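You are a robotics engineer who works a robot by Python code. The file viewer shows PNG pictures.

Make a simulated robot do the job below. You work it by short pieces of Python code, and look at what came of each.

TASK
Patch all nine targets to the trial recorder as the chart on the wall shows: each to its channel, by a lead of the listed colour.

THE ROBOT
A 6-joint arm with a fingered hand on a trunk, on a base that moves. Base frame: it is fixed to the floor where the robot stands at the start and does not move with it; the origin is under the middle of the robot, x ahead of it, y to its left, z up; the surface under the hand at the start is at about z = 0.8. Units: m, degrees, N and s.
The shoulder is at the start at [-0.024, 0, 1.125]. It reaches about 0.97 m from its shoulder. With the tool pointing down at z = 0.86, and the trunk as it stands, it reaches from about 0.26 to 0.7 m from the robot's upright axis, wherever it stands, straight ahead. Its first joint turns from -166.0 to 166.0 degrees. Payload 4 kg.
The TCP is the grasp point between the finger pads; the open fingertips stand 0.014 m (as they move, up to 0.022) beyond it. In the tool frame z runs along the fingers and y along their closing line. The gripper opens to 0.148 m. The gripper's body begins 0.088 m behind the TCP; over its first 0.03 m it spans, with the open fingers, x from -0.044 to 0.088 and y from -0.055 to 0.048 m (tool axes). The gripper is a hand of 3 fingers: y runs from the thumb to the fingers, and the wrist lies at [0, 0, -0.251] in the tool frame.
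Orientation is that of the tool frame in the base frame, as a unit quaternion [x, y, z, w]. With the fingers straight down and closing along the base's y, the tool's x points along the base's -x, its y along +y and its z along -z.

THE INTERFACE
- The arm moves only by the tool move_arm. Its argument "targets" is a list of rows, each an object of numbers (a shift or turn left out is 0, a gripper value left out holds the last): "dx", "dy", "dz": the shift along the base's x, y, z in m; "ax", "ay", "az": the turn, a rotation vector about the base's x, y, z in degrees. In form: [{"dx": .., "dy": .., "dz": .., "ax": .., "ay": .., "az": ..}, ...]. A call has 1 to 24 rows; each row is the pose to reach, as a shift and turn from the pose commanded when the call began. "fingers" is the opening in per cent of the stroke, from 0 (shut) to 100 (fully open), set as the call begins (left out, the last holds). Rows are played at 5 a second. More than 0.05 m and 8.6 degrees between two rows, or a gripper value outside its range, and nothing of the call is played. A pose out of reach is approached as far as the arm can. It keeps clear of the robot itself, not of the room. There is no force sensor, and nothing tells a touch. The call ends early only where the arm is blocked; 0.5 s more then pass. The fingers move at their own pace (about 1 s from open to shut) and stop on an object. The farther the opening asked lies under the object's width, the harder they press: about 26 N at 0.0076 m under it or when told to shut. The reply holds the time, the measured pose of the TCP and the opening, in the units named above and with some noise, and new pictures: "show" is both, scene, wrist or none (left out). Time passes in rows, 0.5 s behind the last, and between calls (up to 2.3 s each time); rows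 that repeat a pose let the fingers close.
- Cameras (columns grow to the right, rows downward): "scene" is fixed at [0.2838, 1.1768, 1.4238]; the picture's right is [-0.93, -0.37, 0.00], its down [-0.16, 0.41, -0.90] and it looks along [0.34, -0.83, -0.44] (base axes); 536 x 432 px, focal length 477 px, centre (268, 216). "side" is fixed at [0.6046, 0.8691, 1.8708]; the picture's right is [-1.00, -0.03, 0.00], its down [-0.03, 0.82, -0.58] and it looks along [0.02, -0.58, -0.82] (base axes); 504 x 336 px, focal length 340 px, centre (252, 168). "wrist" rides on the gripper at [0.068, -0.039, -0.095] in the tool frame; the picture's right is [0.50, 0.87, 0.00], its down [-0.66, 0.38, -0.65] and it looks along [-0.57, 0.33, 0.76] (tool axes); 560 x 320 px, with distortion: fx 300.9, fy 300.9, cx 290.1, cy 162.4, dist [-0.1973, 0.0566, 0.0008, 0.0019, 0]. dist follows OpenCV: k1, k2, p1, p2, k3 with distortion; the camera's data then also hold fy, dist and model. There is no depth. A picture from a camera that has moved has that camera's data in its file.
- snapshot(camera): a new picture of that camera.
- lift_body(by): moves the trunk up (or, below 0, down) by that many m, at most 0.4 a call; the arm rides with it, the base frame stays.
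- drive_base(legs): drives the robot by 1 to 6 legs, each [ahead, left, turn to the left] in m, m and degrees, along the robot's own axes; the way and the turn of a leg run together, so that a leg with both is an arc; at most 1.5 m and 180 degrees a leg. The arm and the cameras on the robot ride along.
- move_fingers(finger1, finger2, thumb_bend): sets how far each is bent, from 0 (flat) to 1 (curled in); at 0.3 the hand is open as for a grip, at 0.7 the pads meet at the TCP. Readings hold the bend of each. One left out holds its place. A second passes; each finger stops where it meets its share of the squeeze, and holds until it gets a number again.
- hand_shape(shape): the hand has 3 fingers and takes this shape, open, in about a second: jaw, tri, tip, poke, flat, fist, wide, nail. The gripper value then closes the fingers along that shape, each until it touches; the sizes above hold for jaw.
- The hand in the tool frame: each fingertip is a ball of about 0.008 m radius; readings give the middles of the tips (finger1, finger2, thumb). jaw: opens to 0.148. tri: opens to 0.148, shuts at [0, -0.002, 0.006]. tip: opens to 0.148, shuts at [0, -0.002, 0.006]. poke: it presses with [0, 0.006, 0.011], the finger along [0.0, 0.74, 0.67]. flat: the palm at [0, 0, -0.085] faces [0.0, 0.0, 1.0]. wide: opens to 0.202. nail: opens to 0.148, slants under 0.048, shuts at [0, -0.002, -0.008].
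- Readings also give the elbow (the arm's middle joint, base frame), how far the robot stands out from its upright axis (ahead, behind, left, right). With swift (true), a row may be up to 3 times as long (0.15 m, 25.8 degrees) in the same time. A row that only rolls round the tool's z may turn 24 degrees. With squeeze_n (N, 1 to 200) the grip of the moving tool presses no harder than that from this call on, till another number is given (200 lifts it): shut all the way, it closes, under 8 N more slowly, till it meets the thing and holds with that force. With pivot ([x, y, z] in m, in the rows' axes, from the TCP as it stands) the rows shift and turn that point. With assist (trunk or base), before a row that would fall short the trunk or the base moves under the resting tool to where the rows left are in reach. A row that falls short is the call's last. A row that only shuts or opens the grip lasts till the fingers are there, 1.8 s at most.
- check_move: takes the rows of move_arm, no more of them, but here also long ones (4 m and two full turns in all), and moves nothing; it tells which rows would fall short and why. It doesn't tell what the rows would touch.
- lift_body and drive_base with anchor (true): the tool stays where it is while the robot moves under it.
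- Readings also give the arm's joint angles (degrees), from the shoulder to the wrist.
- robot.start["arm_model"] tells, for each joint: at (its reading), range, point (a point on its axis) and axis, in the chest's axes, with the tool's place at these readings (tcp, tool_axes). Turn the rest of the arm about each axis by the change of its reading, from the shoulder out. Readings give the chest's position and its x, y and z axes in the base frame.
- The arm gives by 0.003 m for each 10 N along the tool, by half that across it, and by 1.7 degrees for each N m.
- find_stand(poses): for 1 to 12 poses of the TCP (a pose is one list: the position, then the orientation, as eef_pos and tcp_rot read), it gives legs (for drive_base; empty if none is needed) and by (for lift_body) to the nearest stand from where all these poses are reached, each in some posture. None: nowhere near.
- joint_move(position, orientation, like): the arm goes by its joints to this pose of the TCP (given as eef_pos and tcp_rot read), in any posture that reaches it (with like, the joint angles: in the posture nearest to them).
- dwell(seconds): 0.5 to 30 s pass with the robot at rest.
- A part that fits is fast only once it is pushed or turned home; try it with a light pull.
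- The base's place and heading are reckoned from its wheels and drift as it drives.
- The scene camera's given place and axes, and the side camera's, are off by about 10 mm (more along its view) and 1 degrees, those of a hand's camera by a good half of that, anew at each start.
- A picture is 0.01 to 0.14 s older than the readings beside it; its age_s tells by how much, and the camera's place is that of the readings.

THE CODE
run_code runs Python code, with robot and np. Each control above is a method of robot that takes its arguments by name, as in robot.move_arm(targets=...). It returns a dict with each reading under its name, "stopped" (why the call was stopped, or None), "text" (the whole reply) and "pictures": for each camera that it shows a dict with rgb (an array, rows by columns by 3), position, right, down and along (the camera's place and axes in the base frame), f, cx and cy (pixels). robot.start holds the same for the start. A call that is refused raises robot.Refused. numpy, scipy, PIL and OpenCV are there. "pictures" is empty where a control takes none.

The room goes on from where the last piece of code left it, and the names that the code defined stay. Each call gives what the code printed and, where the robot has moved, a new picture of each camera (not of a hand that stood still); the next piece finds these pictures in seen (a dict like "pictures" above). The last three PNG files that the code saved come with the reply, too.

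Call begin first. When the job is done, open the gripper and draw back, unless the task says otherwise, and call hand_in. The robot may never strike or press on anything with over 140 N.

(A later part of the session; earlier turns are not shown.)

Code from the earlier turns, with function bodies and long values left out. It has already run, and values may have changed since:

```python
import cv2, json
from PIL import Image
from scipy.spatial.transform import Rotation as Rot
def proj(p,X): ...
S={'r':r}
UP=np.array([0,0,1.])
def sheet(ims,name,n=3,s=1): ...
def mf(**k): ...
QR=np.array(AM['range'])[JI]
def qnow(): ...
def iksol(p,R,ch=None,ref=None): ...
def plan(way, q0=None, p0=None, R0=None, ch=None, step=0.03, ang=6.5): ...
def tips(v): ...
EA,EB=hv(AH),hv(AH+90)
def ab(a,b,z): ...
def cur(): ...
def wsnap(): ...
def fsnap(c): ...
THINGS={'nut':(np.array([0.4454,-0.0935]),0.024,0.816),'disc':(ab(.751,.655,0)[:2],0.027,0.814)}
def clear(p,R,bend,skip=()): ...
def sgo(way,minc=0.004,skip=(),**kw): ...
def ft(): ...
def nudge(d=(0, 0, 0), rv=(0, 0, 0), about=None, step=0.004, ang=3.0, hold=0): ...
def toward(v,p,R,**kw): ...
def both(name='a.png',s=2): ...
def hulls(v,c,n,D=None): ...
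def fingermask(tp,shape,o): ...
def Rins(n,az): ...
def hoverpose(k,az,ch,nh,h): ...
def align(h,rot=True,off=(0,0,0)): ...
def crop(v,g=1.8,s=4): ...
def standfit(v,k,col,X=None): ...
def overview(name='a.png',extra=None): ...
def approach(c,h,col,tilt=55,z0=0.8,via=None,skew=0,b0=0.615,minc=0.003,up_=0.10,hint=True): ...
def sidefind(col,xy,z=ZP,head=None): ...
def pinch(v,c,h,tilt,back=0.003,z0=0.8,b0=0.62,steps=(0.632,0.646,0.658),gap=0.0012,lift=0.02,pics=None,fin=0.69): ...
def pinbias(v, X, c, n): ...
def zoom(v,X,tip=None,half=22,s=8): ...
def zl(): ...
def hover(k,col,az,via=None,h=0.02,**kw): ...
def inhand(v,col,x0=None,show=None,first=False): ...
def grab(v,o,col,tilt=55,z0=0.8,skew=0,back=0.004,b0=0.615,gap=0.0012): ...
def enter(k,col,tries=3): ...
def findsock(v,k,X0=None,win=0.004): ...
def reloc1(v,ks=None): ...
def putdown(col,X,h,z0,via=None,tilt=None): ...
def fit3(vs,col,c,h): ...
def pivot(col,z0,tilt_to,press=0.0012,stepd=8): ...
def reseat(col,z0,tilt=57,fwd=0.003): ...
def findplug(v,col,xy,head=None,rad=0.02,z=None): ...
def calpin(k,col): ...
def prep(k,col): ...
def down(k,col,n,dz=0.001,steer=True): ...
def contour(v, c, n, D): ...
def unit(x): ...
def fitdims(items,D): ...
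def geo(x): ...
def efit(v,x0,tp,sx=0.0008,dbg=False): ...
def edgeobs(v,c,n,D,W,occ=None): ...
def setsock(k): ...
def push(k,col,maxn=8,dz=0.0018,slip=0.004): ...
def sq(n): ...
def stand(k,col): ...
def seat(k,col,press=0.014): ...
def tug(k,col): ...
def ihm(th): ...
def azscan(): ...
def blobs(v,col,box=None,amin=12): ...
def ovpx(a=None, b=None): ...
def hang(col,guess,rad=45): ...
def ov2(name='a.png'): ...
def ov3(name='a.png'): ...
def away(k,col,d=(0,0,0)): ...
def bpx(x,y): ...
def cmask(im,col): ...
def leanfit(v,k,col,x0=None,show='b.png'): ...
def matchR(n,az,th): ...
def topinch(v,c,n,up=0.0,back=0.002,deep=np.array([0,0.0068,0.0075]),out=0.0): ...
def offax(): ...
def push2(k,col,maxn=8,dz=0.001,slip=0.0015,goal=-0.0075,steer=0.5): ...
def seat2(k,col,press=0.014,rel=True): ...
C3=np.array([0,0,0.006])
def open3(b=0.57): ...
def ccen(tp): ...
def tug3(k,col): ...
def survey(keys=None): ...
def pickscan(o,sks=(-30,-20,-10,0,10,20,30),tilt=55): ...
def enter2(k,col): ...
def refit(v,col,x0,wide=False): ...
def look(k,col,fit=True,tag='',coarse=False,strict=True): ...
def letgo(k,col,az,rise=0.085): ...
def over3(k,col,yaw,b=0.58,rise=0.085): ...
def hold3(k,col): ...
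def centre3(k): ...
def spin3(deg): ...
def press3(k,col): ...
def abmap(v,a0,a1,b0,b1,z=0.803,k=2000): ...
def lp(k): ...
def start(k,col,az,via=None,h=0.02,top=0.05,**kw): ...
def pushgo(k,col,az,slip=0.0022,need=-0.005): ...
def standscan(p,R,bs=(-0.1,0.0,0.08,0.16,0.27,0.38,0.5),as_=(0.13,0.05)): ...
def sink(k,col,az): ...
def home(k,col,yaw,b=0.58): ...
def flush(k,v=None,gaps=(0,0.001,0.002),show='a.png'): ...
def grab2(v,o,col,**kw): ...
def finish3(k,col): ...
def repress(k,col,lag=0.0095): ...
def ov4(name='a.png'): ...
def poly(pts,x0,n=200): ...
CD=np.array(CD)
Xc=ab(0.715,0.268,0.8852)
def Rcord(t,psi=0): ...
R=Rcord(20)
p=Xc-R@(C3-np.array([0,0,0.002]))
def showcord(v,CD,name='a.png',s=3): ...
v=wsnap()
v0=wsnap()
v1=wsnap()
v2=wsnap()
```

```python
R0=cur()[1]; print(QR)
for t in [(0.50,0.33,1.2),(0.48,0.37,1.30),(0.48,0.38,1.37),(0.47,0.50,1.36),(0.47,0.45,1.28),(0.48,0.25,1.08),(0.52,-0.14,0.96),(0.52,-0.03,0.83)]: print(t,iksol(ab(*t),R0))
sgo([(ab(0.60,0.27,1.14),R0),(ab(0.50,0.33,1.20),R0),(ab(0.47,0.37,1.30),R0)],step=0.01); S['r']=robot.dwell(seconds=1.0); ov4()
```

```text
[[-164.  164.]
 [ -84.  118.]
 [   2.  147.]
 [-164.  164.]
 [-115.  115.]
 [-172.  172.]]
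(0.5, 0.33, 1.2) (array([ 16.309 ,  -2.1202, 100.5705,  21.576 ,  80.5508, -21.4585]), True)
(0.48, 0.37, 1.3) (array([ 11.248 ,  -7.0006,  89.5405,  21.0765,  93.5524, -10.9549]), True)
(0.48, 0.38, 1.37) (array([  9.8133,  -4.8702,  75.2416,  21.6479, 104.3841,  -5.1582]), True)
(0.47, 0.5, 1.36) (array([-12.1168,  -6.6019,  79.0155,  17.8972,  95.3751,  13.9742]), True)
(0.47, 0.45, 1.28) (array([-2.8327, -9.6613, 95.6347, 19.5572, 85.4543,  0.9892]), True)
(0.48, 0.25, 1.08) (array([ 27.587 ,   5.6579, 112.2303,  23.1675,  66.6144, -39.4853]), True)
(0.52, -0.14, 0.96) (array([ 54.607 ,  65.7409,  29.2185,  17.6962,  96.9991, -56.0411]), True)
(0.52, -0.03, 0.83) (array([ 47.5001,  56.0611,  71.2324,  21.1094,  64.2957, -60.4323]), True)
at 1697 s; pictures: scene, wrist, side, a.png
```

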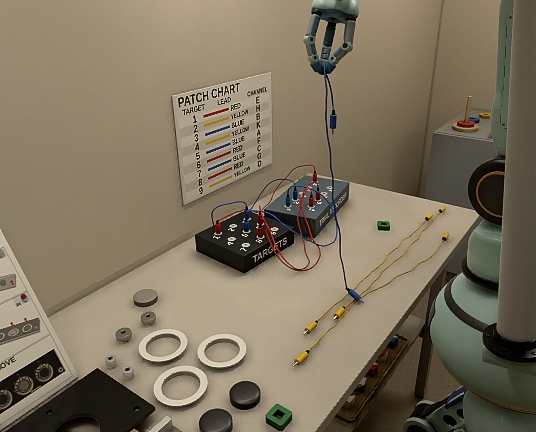

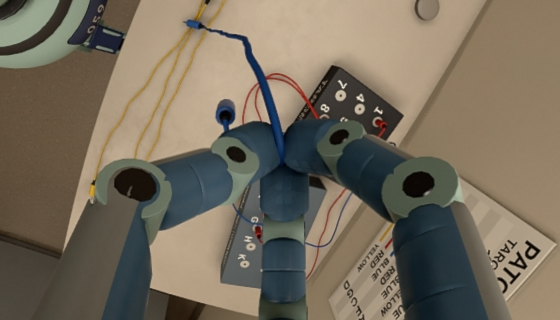

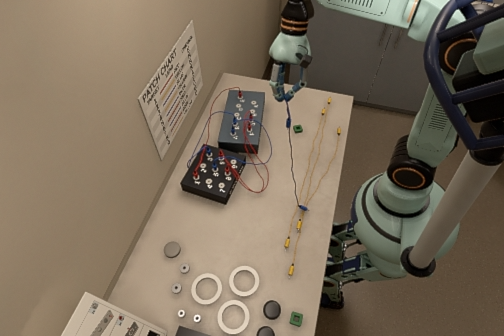

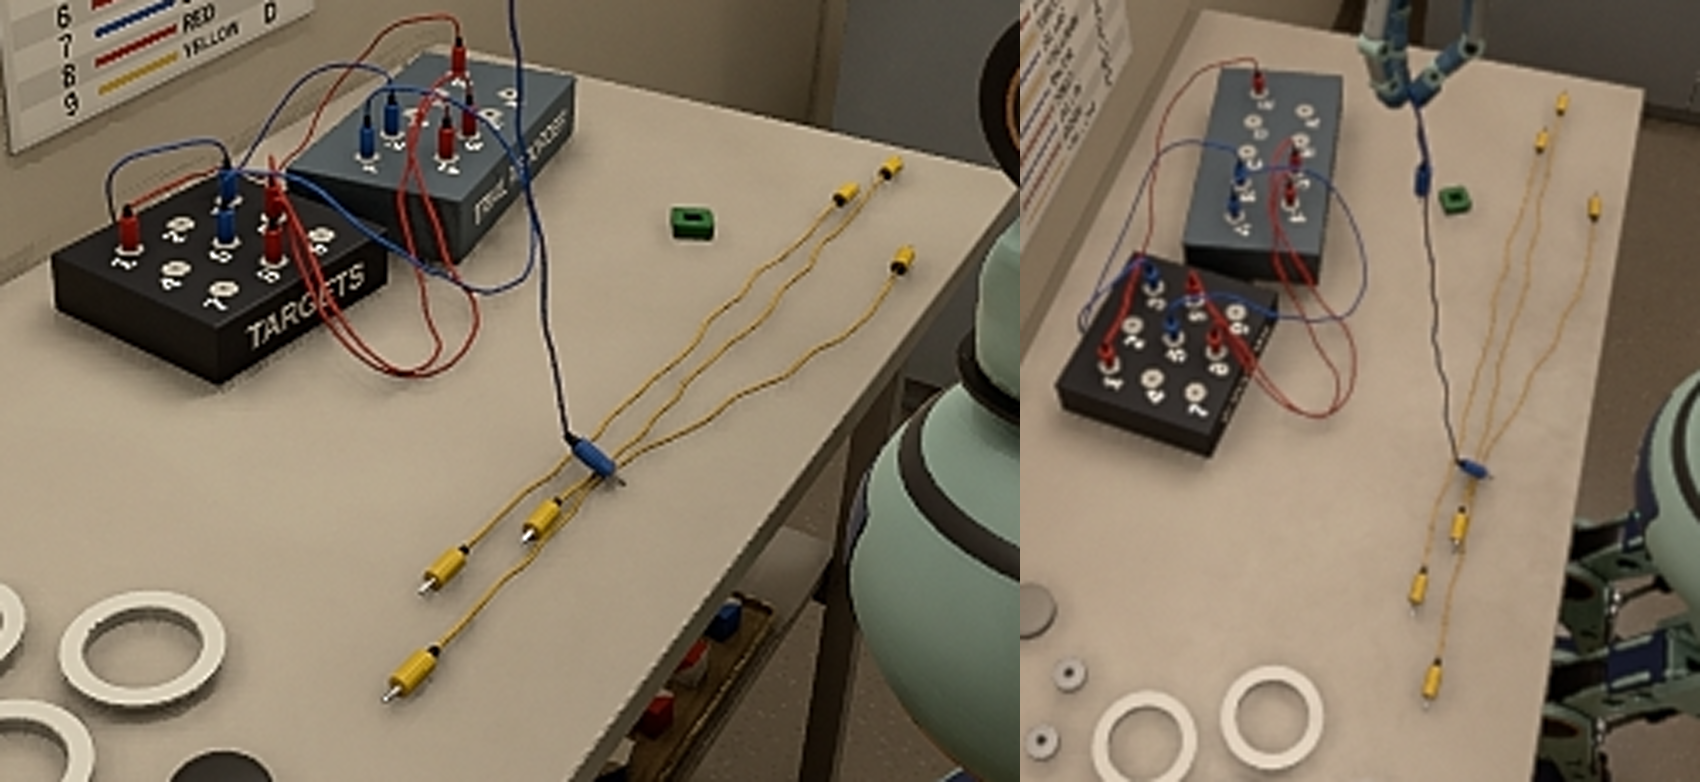

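```python
print(iksol(ab(0.39,0.375,1.38),R0))
sgo([(ab(0.40,0.372,1.315),R0),(ab(0.39,0.372,1.385),R0)],step=0.006); S['r']=robot.dwell(seconds=1.0)
sgo([(ab(0.455,0.47,1.385),R0)],step=0.006); S['r']=robot.dwell(seconds=2.0); ov4()
```

```text
(array([ 14.8377, -17.8141,  87.0618,  22.264 , 107.1906,  -9.2666]), True)
at 1711 s; pictures: scene, wrist, side, a.png
```

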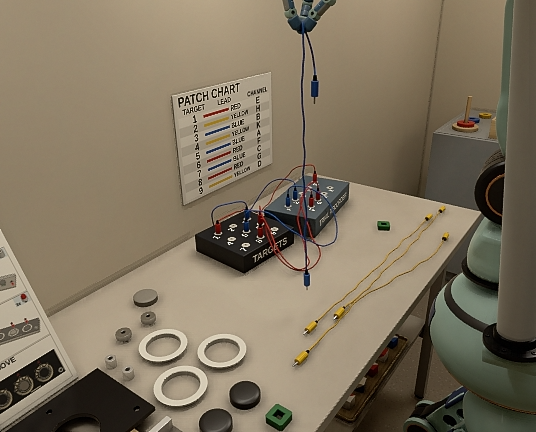

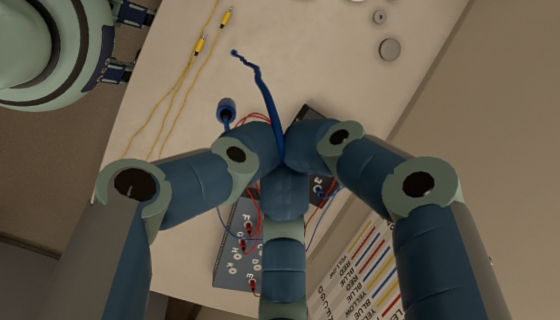

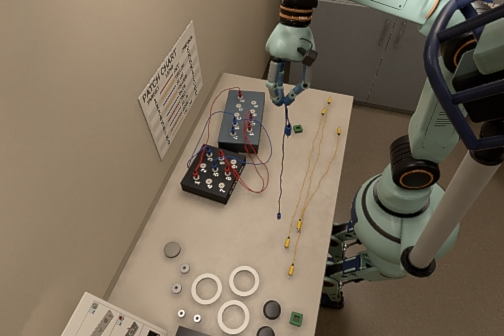

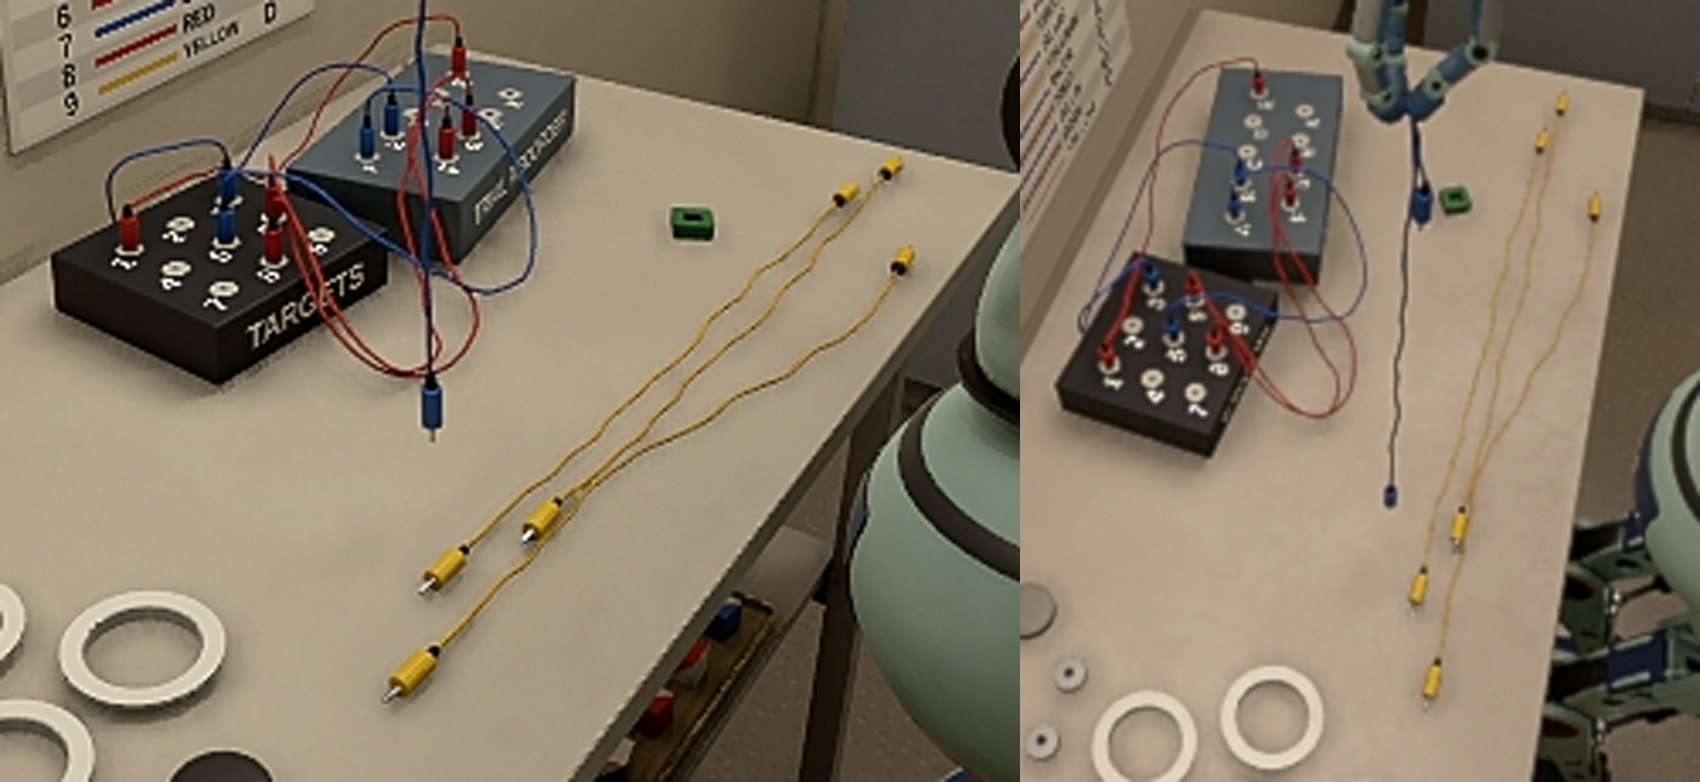

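```python
print(THINGS)
sgo([(ab(0.455,0.42,1.36),R0)],step=0.005); S['r']=robot.dwell(seconds=1.5)
sgo([(ab(0.455,0.42,1.33),R0),(ab(0.46,0.37,1.295),R0),(ab(0.48,0.22,1.19),R0),(ab(0.505,0.05,1.06),R0),(ab(0.52,-0.07,0.97),R0)],step=0.01); S['r']=robot.dwell(seconds=1.5); ov4()
```

```text
{'nut': (array([ 0.4438, -0.085 ]), 0.024, 0.816), 'disc': (array([0.8903, 0.4477]), 0.027, 0.814), 'ring1': (array([0.765, 0.58 ]), 0.048, 0.81), 'ring2': (array([0.648, 0.552]), 0.048, 0.81), 'roll': (array([0.835, 0.513]), 0.016, 0.815)}
at 1734 s; pictures: scene, wrist, side, a.png
```

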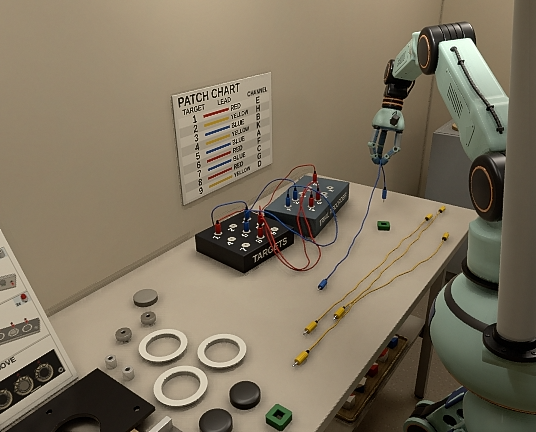

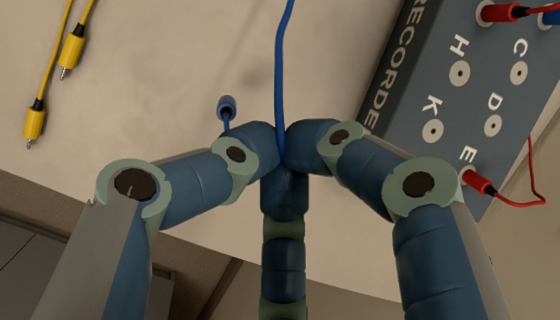

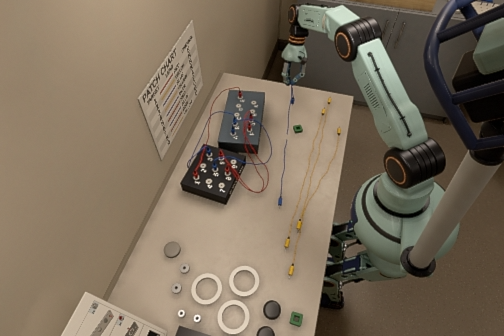

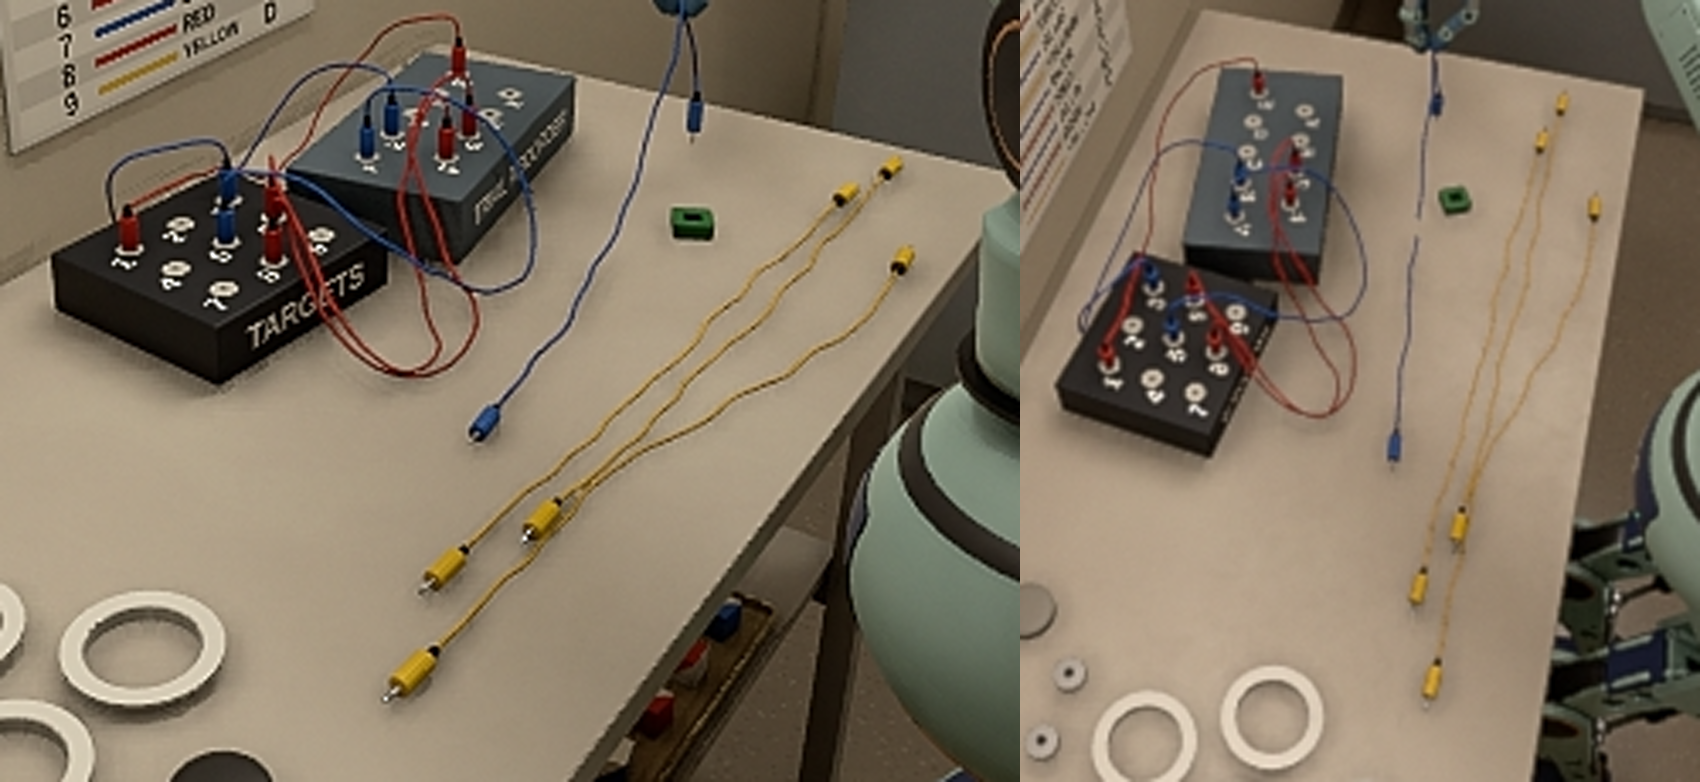

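```python
way=[(ab(0.525,-0.07,0.935),Rcord(10)),(ab(0.53,-0.045,0.895),Rcord(-5)),(ab(0.53,-0.01,0.85),Rcord(-25)),(ab(0.53,0.0,0.83),Rcord(-30))]
for p_,R_ in way: print(iksol(p_,R_),clear(p_,R_,[0.62]*3))
sgo(way,step=0.006,ang=3); S['r']=robot.dwell(seconds=1.0); ov4()
```

```text
(array([ 48.0599,  45.8729,  70.4501,  13.4638,  66.6795, -54.3464]), True) {}
(array([ 41.1709,  40.1049,  88.0866,   1.8358,  42.7645, -42.0262]), True) {}
(array([ 30.2118,  39.2579, 104.1121, -47.2369,  24.5091,  13.0207]), True) {}
(array([ 27.0183,  41.6676, 106.3585, -66.0149,  25.4841,  34.5074]), True) {'table': 0.007, 'nut': 0.0212}
at 1741 s; pictures: scene, wrist, side, a.png
```

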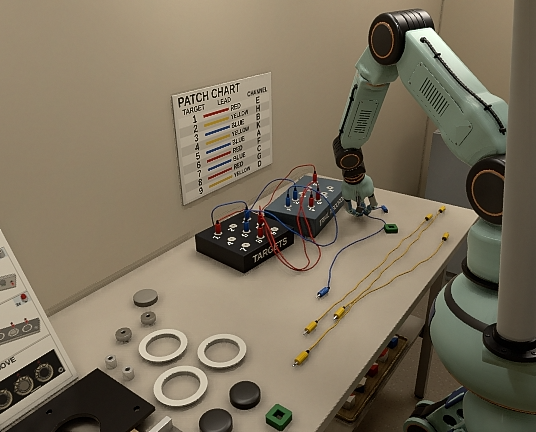

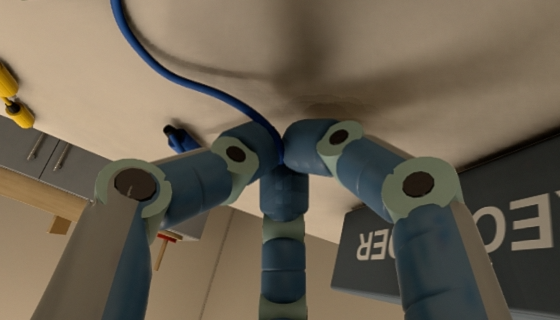

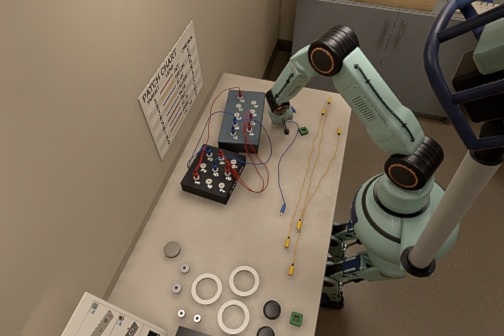

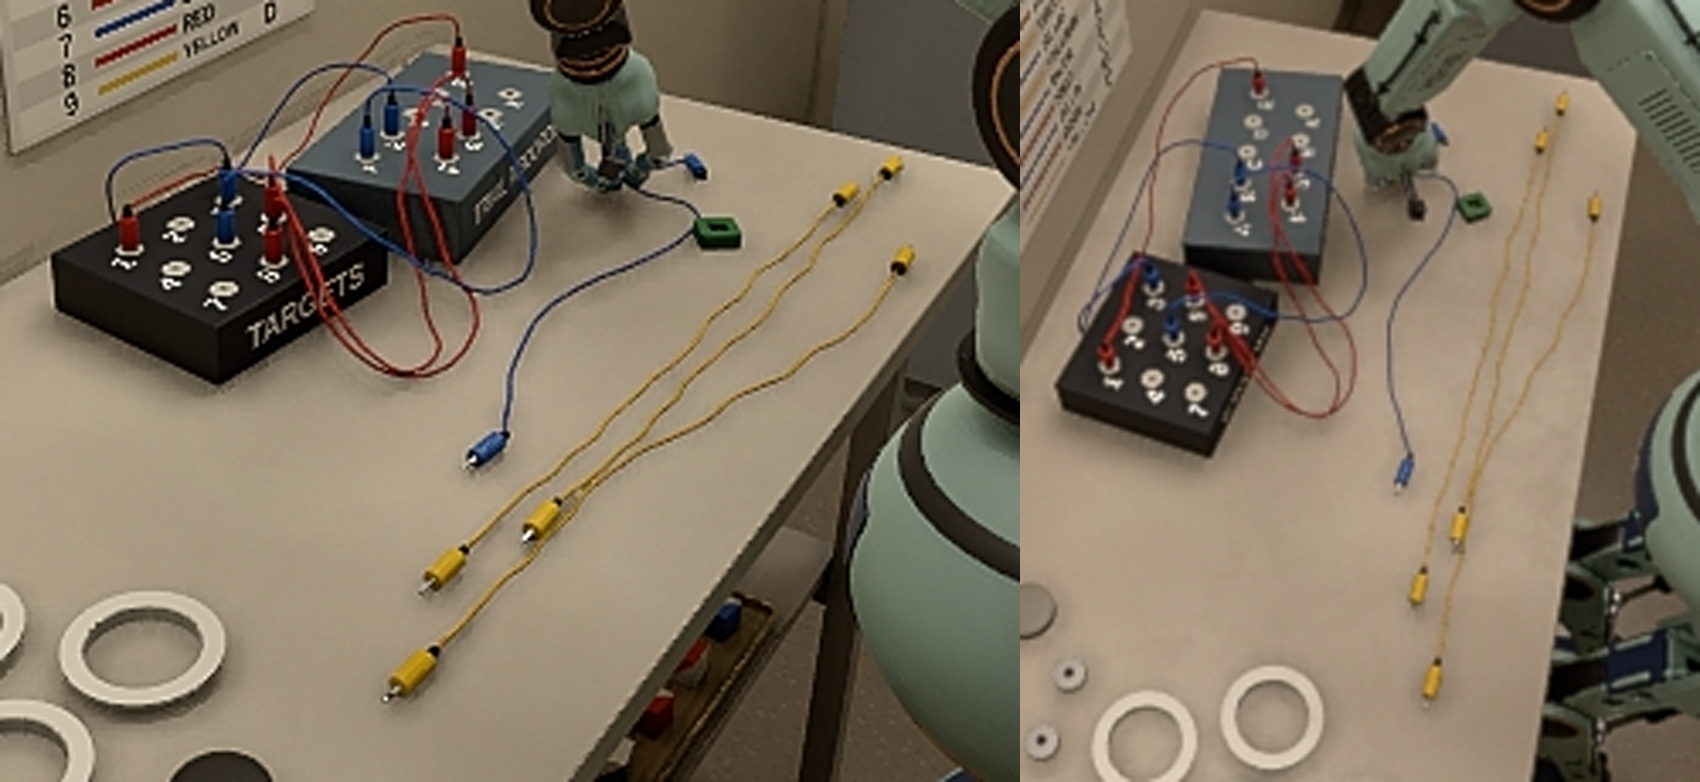

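```python
import shutil; shutil.copy('b.png','nut_ref.png')
sgo([(ab(0.535,-0.04,0.865),Rcord(-20)),(ab(0.54,-0.085,0.955),Rcord(5))],step=0.006,ang=3); S['r']=robot.dwell(seconds=1.0); ov4()
s0=robot.start['pictures']; a=fsnap('side'); b=fsnap('scene')
sheet([cv2.resize(x,(500,400),interpolation=cv2.INTER_CUBIC) for x in (s0['side']['rgb'][110:150,275:325],a['rgb'][110:150,275:325],s0['scene']['rgb'][206:246,362:412],b['rgb'][206:246,362:412])],'b.png',2,1.0)
```

```text
at 1748 s; pictures: scene, wrist, side, nut_ref.png, a.png, b.png
```

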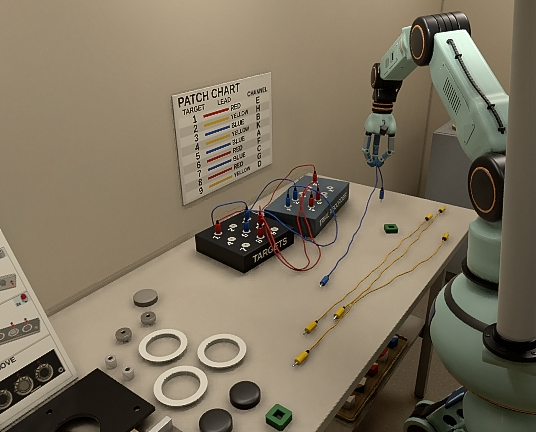

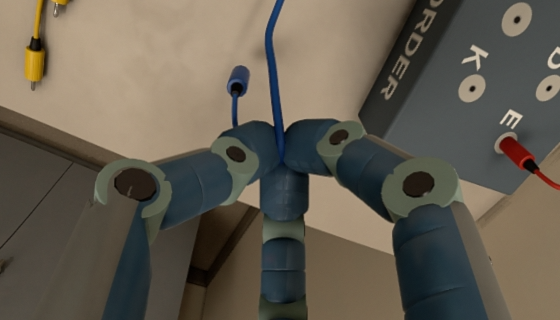

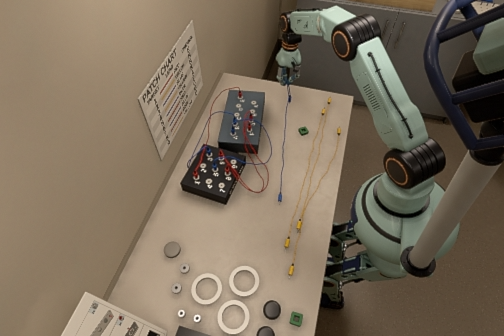

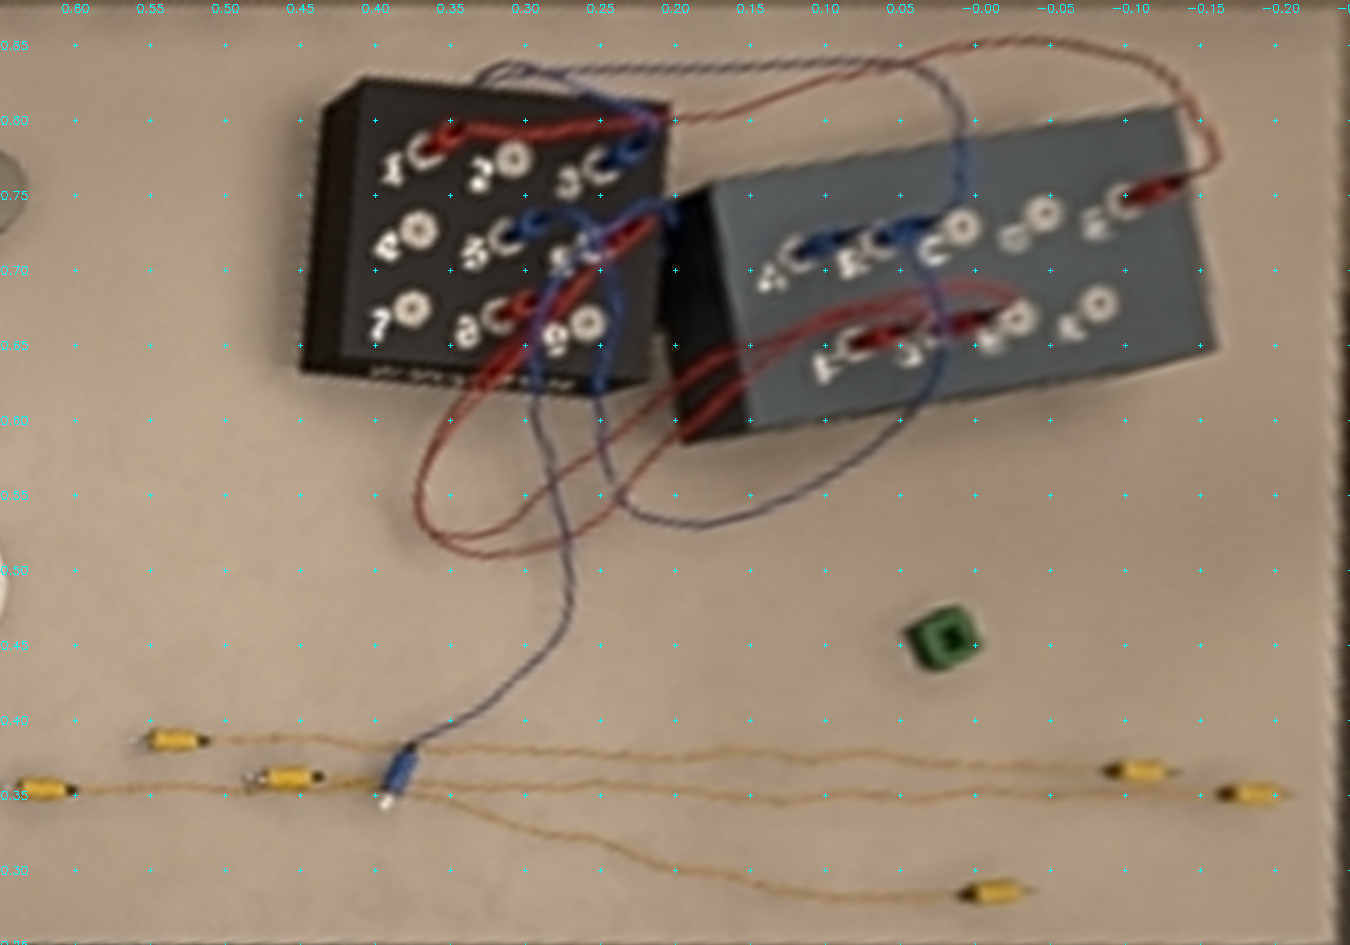

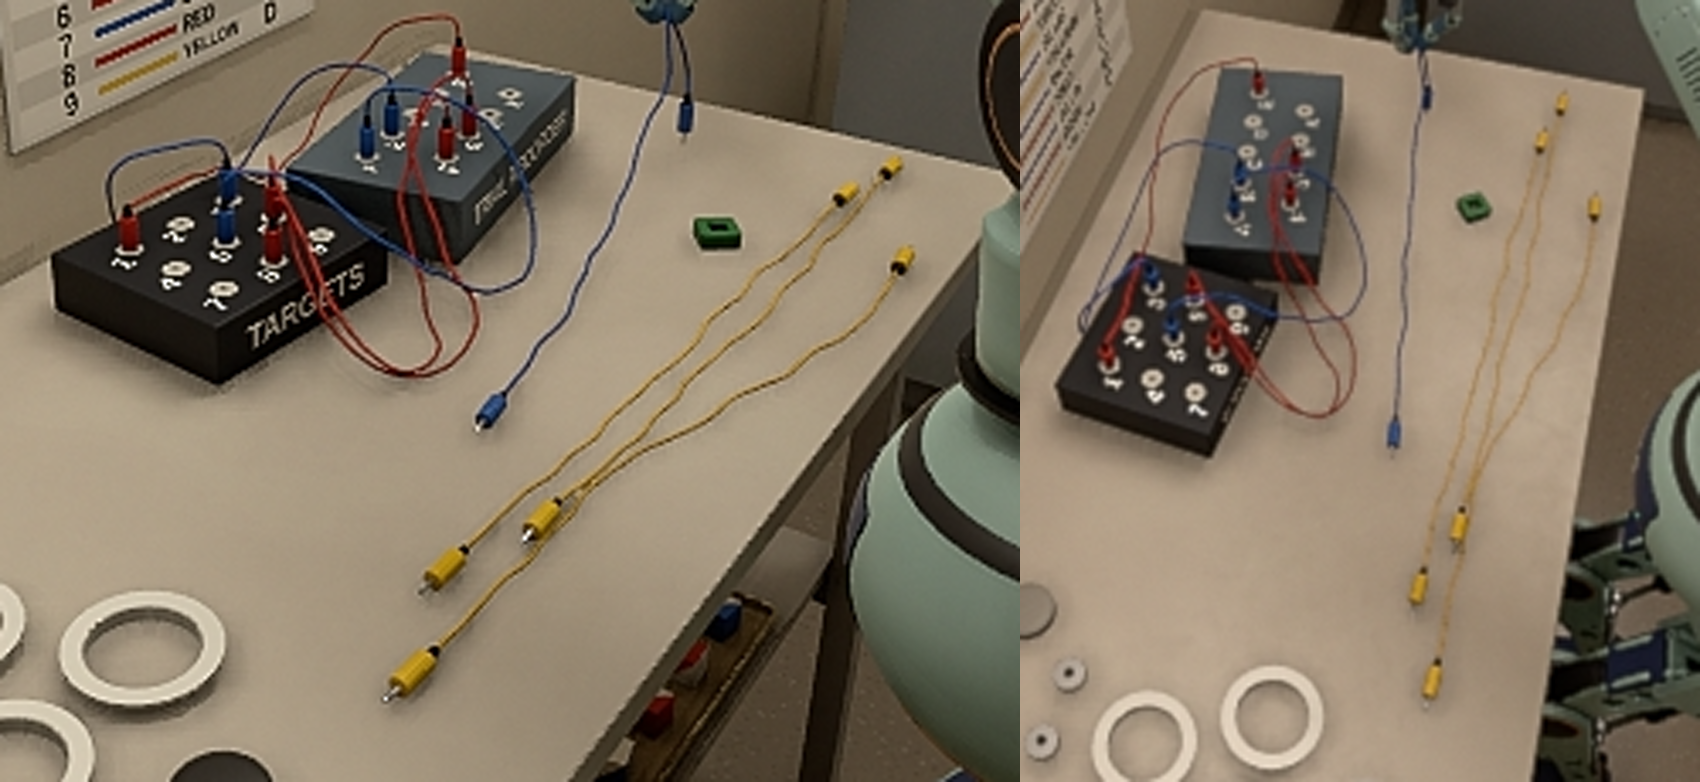

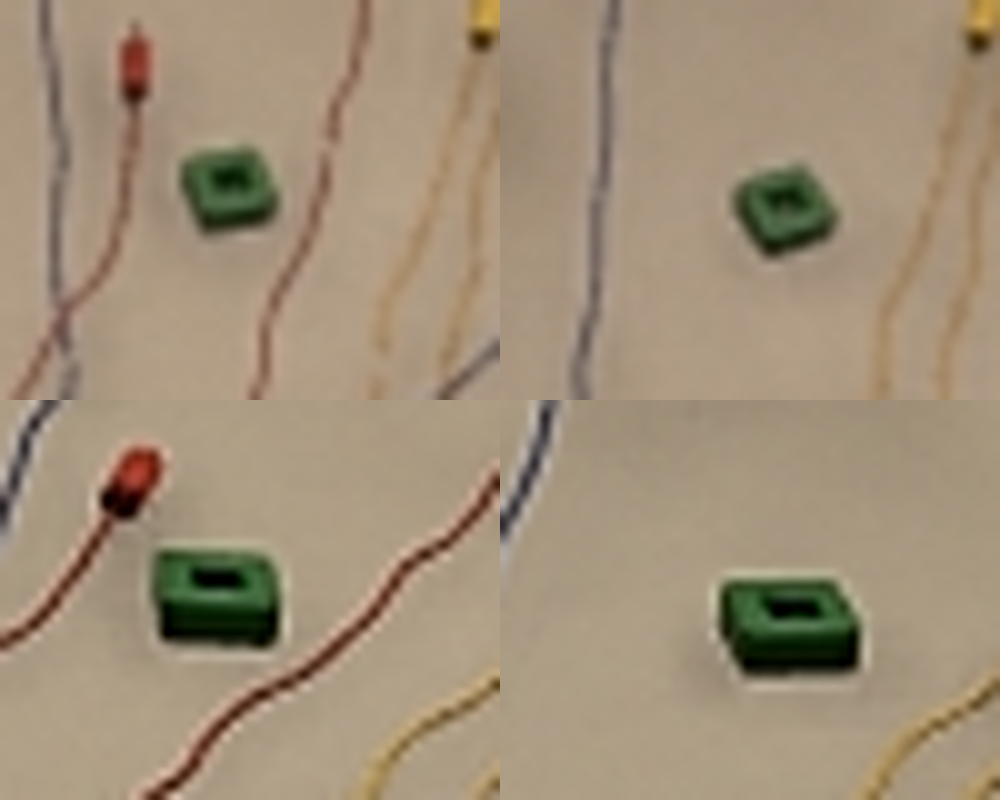

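```python
def Rlay(t,psi=-50,d=-45):
    u=EA*np.cos(np.radians(d))+EB*np.sin(np.radians(d))
    return Rot.from_rotvec(np.cross(-UP,u)*np.radians(t)).as_matrix()@Rcord(0,psi)
way=[(ab(0.575,-0.13,0.955),Rlay(40))]
for p_,R_ in way+[(ab(0.53,-0.085,0.86),Rlay(50))]: print(R_[:,2]@EA,R_[:,2]@EB,iksol(p_,R_),clear(p_,R_,[0.62]*3))
sgo(way,step=0.006,ang=3); S['r']=robot.dwell(seconds=1.5); ov4()
```

```text
0.4545194776720436 -0.4545194776720435 (array([ 45.6313,  33.866 , 101.3574,  99.5242,   4.4474, -91.2723]), True) {}
0.5416752204197017 -0.5416752204197017 (array([  44.1071,   42.2138,  118.7404,  175.8012,   36.6015, -166.7705]), False) {}
at 1757 s; pictures: scene, wrist, side, a.png
```

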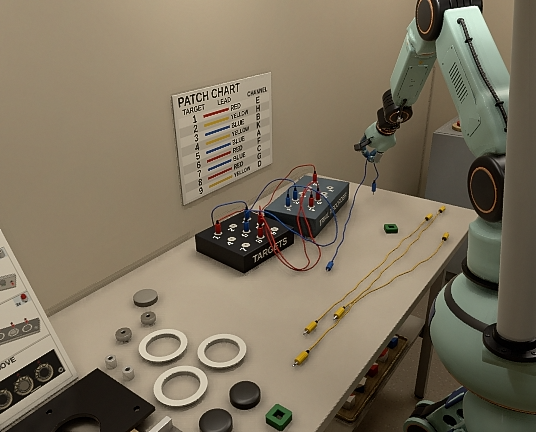

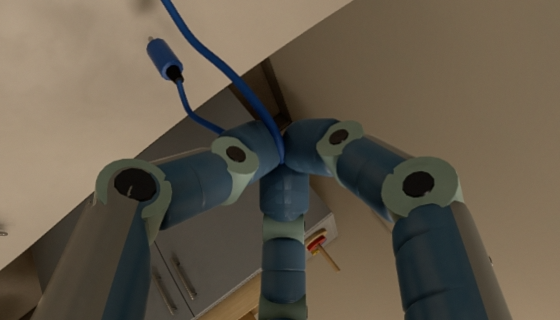

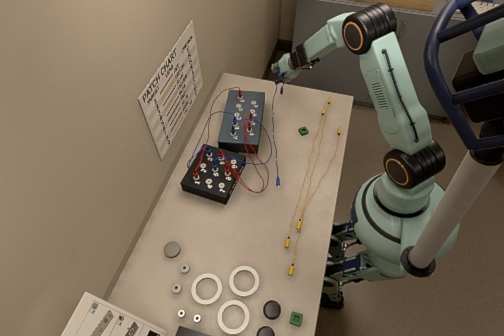

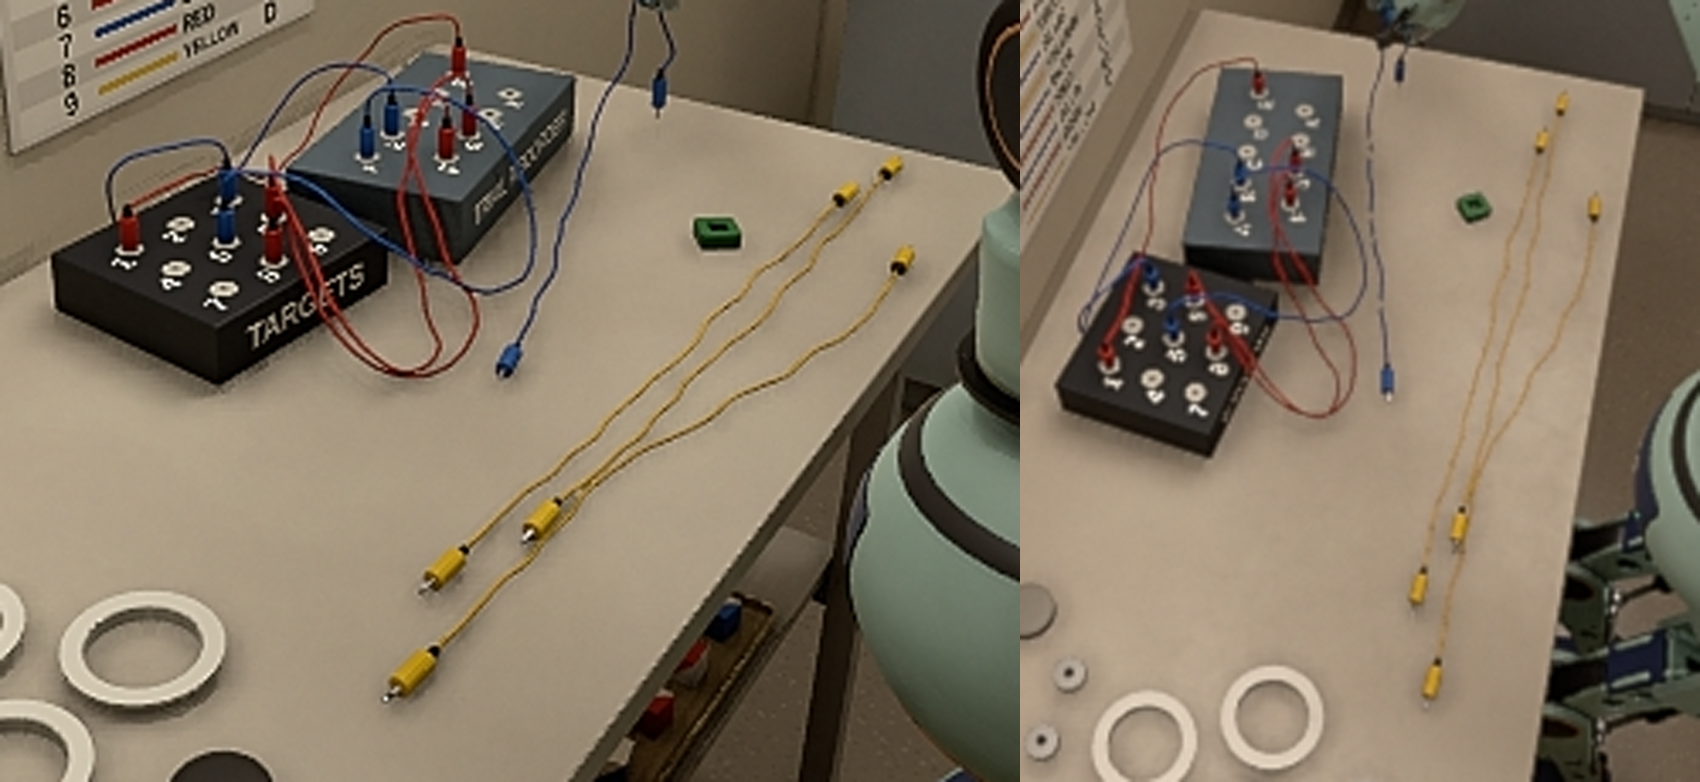

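```python
print(qnow())
for t,d in [(15,-45),(20,-45),(30,-15),(35,-10),(40,-15)]:
    way=[(ab(0.572,-0.127,0.92),Rlay(t,-50,d)),(ab(0.545,-0.105,0.885),Rlay(t,-50,d)),(ab(0.515,-0.08,0.85),Rlay(t,-50,d))]
    print(t,d,[iksol(*w)[0].round(0)[3:] for w in way],plan(way,step=0.006,ang=3)[1])
```

```text
[ 45.6  33.9 101.2  99.7   4.3 -91.7]
15 -45 [array([ 9., 38., -1.]), array([11., 30., -4.]), array([15., 21., -8.])] True
20 -45 [array([11., 30., -3.]), array([15., 22., -7.]), array([ 24.,  13., -17.])] True
30 -15 [array([ 52.,  29., -43.]), array([ 66.,  25., -59.]), array([ 84.,  23., -79.])] True
35 -10 [array([ 66.,  32., -57.]), array([ 78.,  30., -72.]), array([ 93.,  29., -89.])] True
40 -15 [array([ 84.,  29., -75.]), array([ 98.,  29., -92.]), array([ 111.,   32., -108.])] True
at 1757 s; pictures: none, as the robot has not moved
```

```python
R1=Rlay(35,-50,-12)
sgo([(ab(0.575,-0.135,0.95),R1)],step=0.006,ang=2); S['r']=robot.dwell(seconds=1.5)
sgo([(ab(0.573,-0.133,0.918),R1),(ab(0.548,-0.108,0.888),R1),(ab(0.52,-0.08,0.855),R1)],step=0.005,ang=3); S['r']=robot.dwell(seconds=1.0); ov4()
```

```text
at 1769 s; pictures: scene, wrist, side, a.png
```

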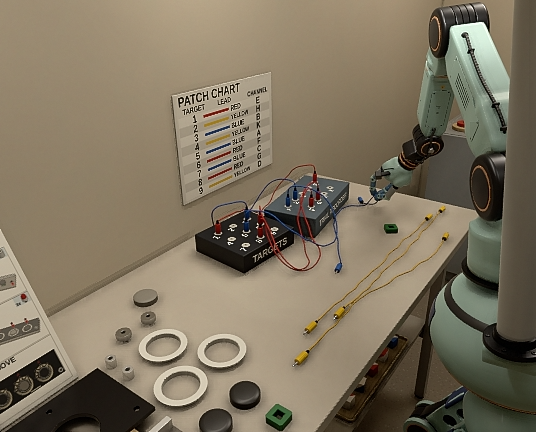

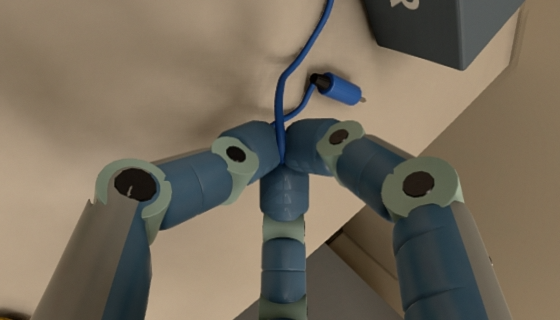

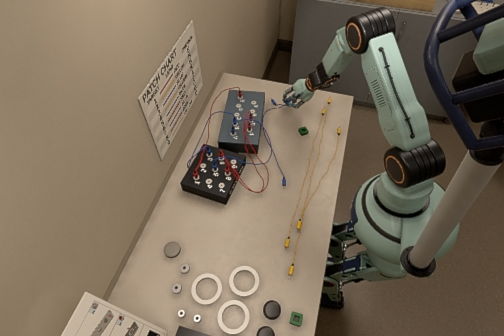

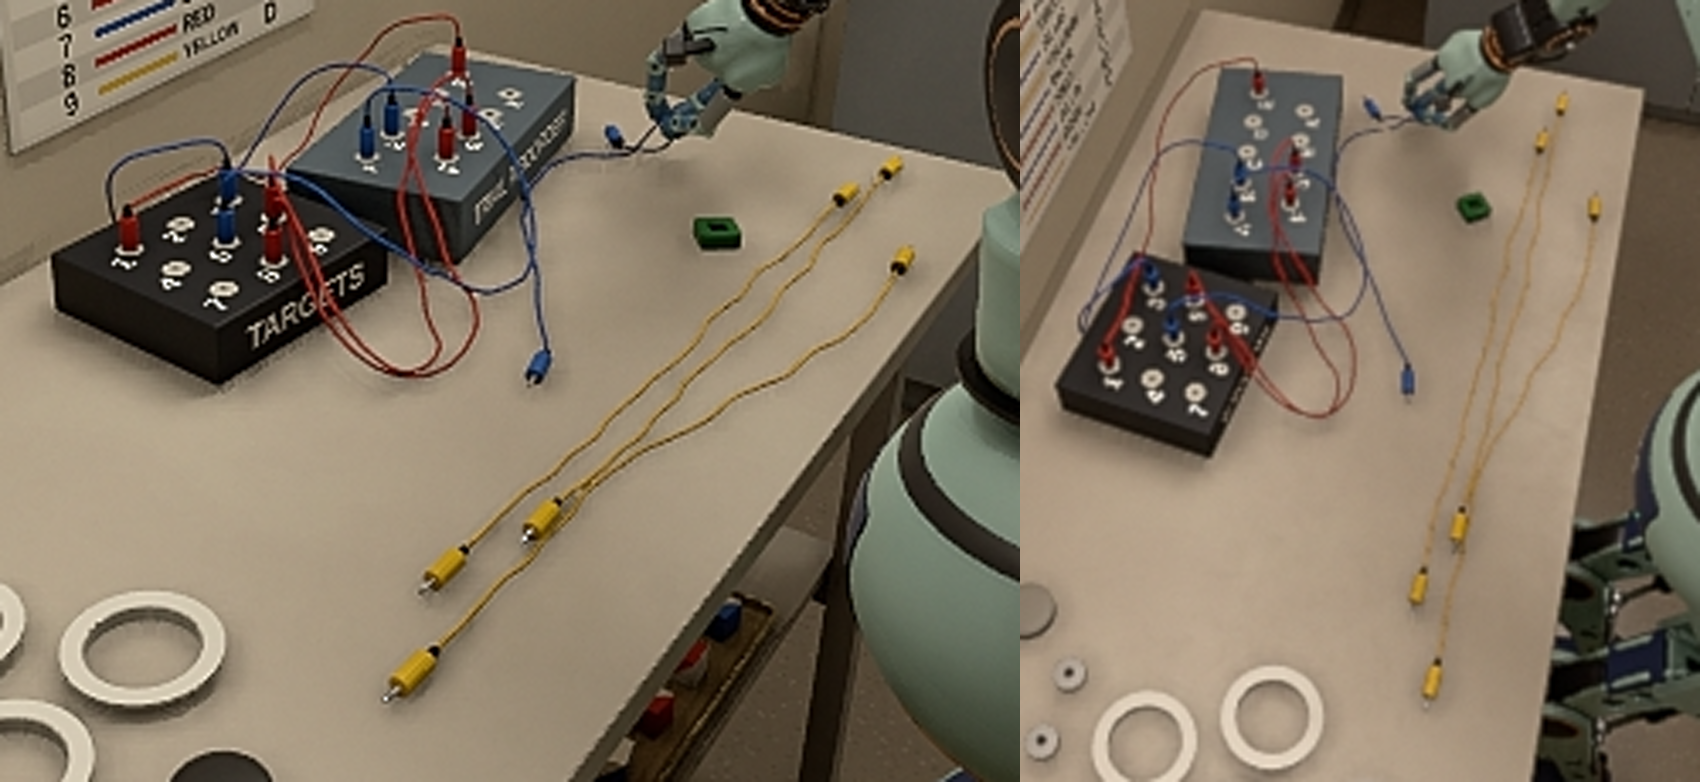

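```python
sgo([(ab(0.502,-0.062,0.838),R1)],step=0.004); sq(13)
for b in (0.67,0.64,0.58): mf(finger1=b,finger2=b,thumb_bend=b)
p,R=cur(); sgo([(p-R[:,2]*0.03+UP*0.02,R),(p+UP*0.14-R[:,2]*0.03,R)],step=0.01); S['r']=robot.dwell(seconds=1.0); ov4()
sheet([abmap(fsnap('side'),0.25,0.88,-0.25,0.65,k=1500)],'b.png',1,1.0)
```

```text
at 1779 s; pictures: scene, wrist, side, a.png, b.png
```

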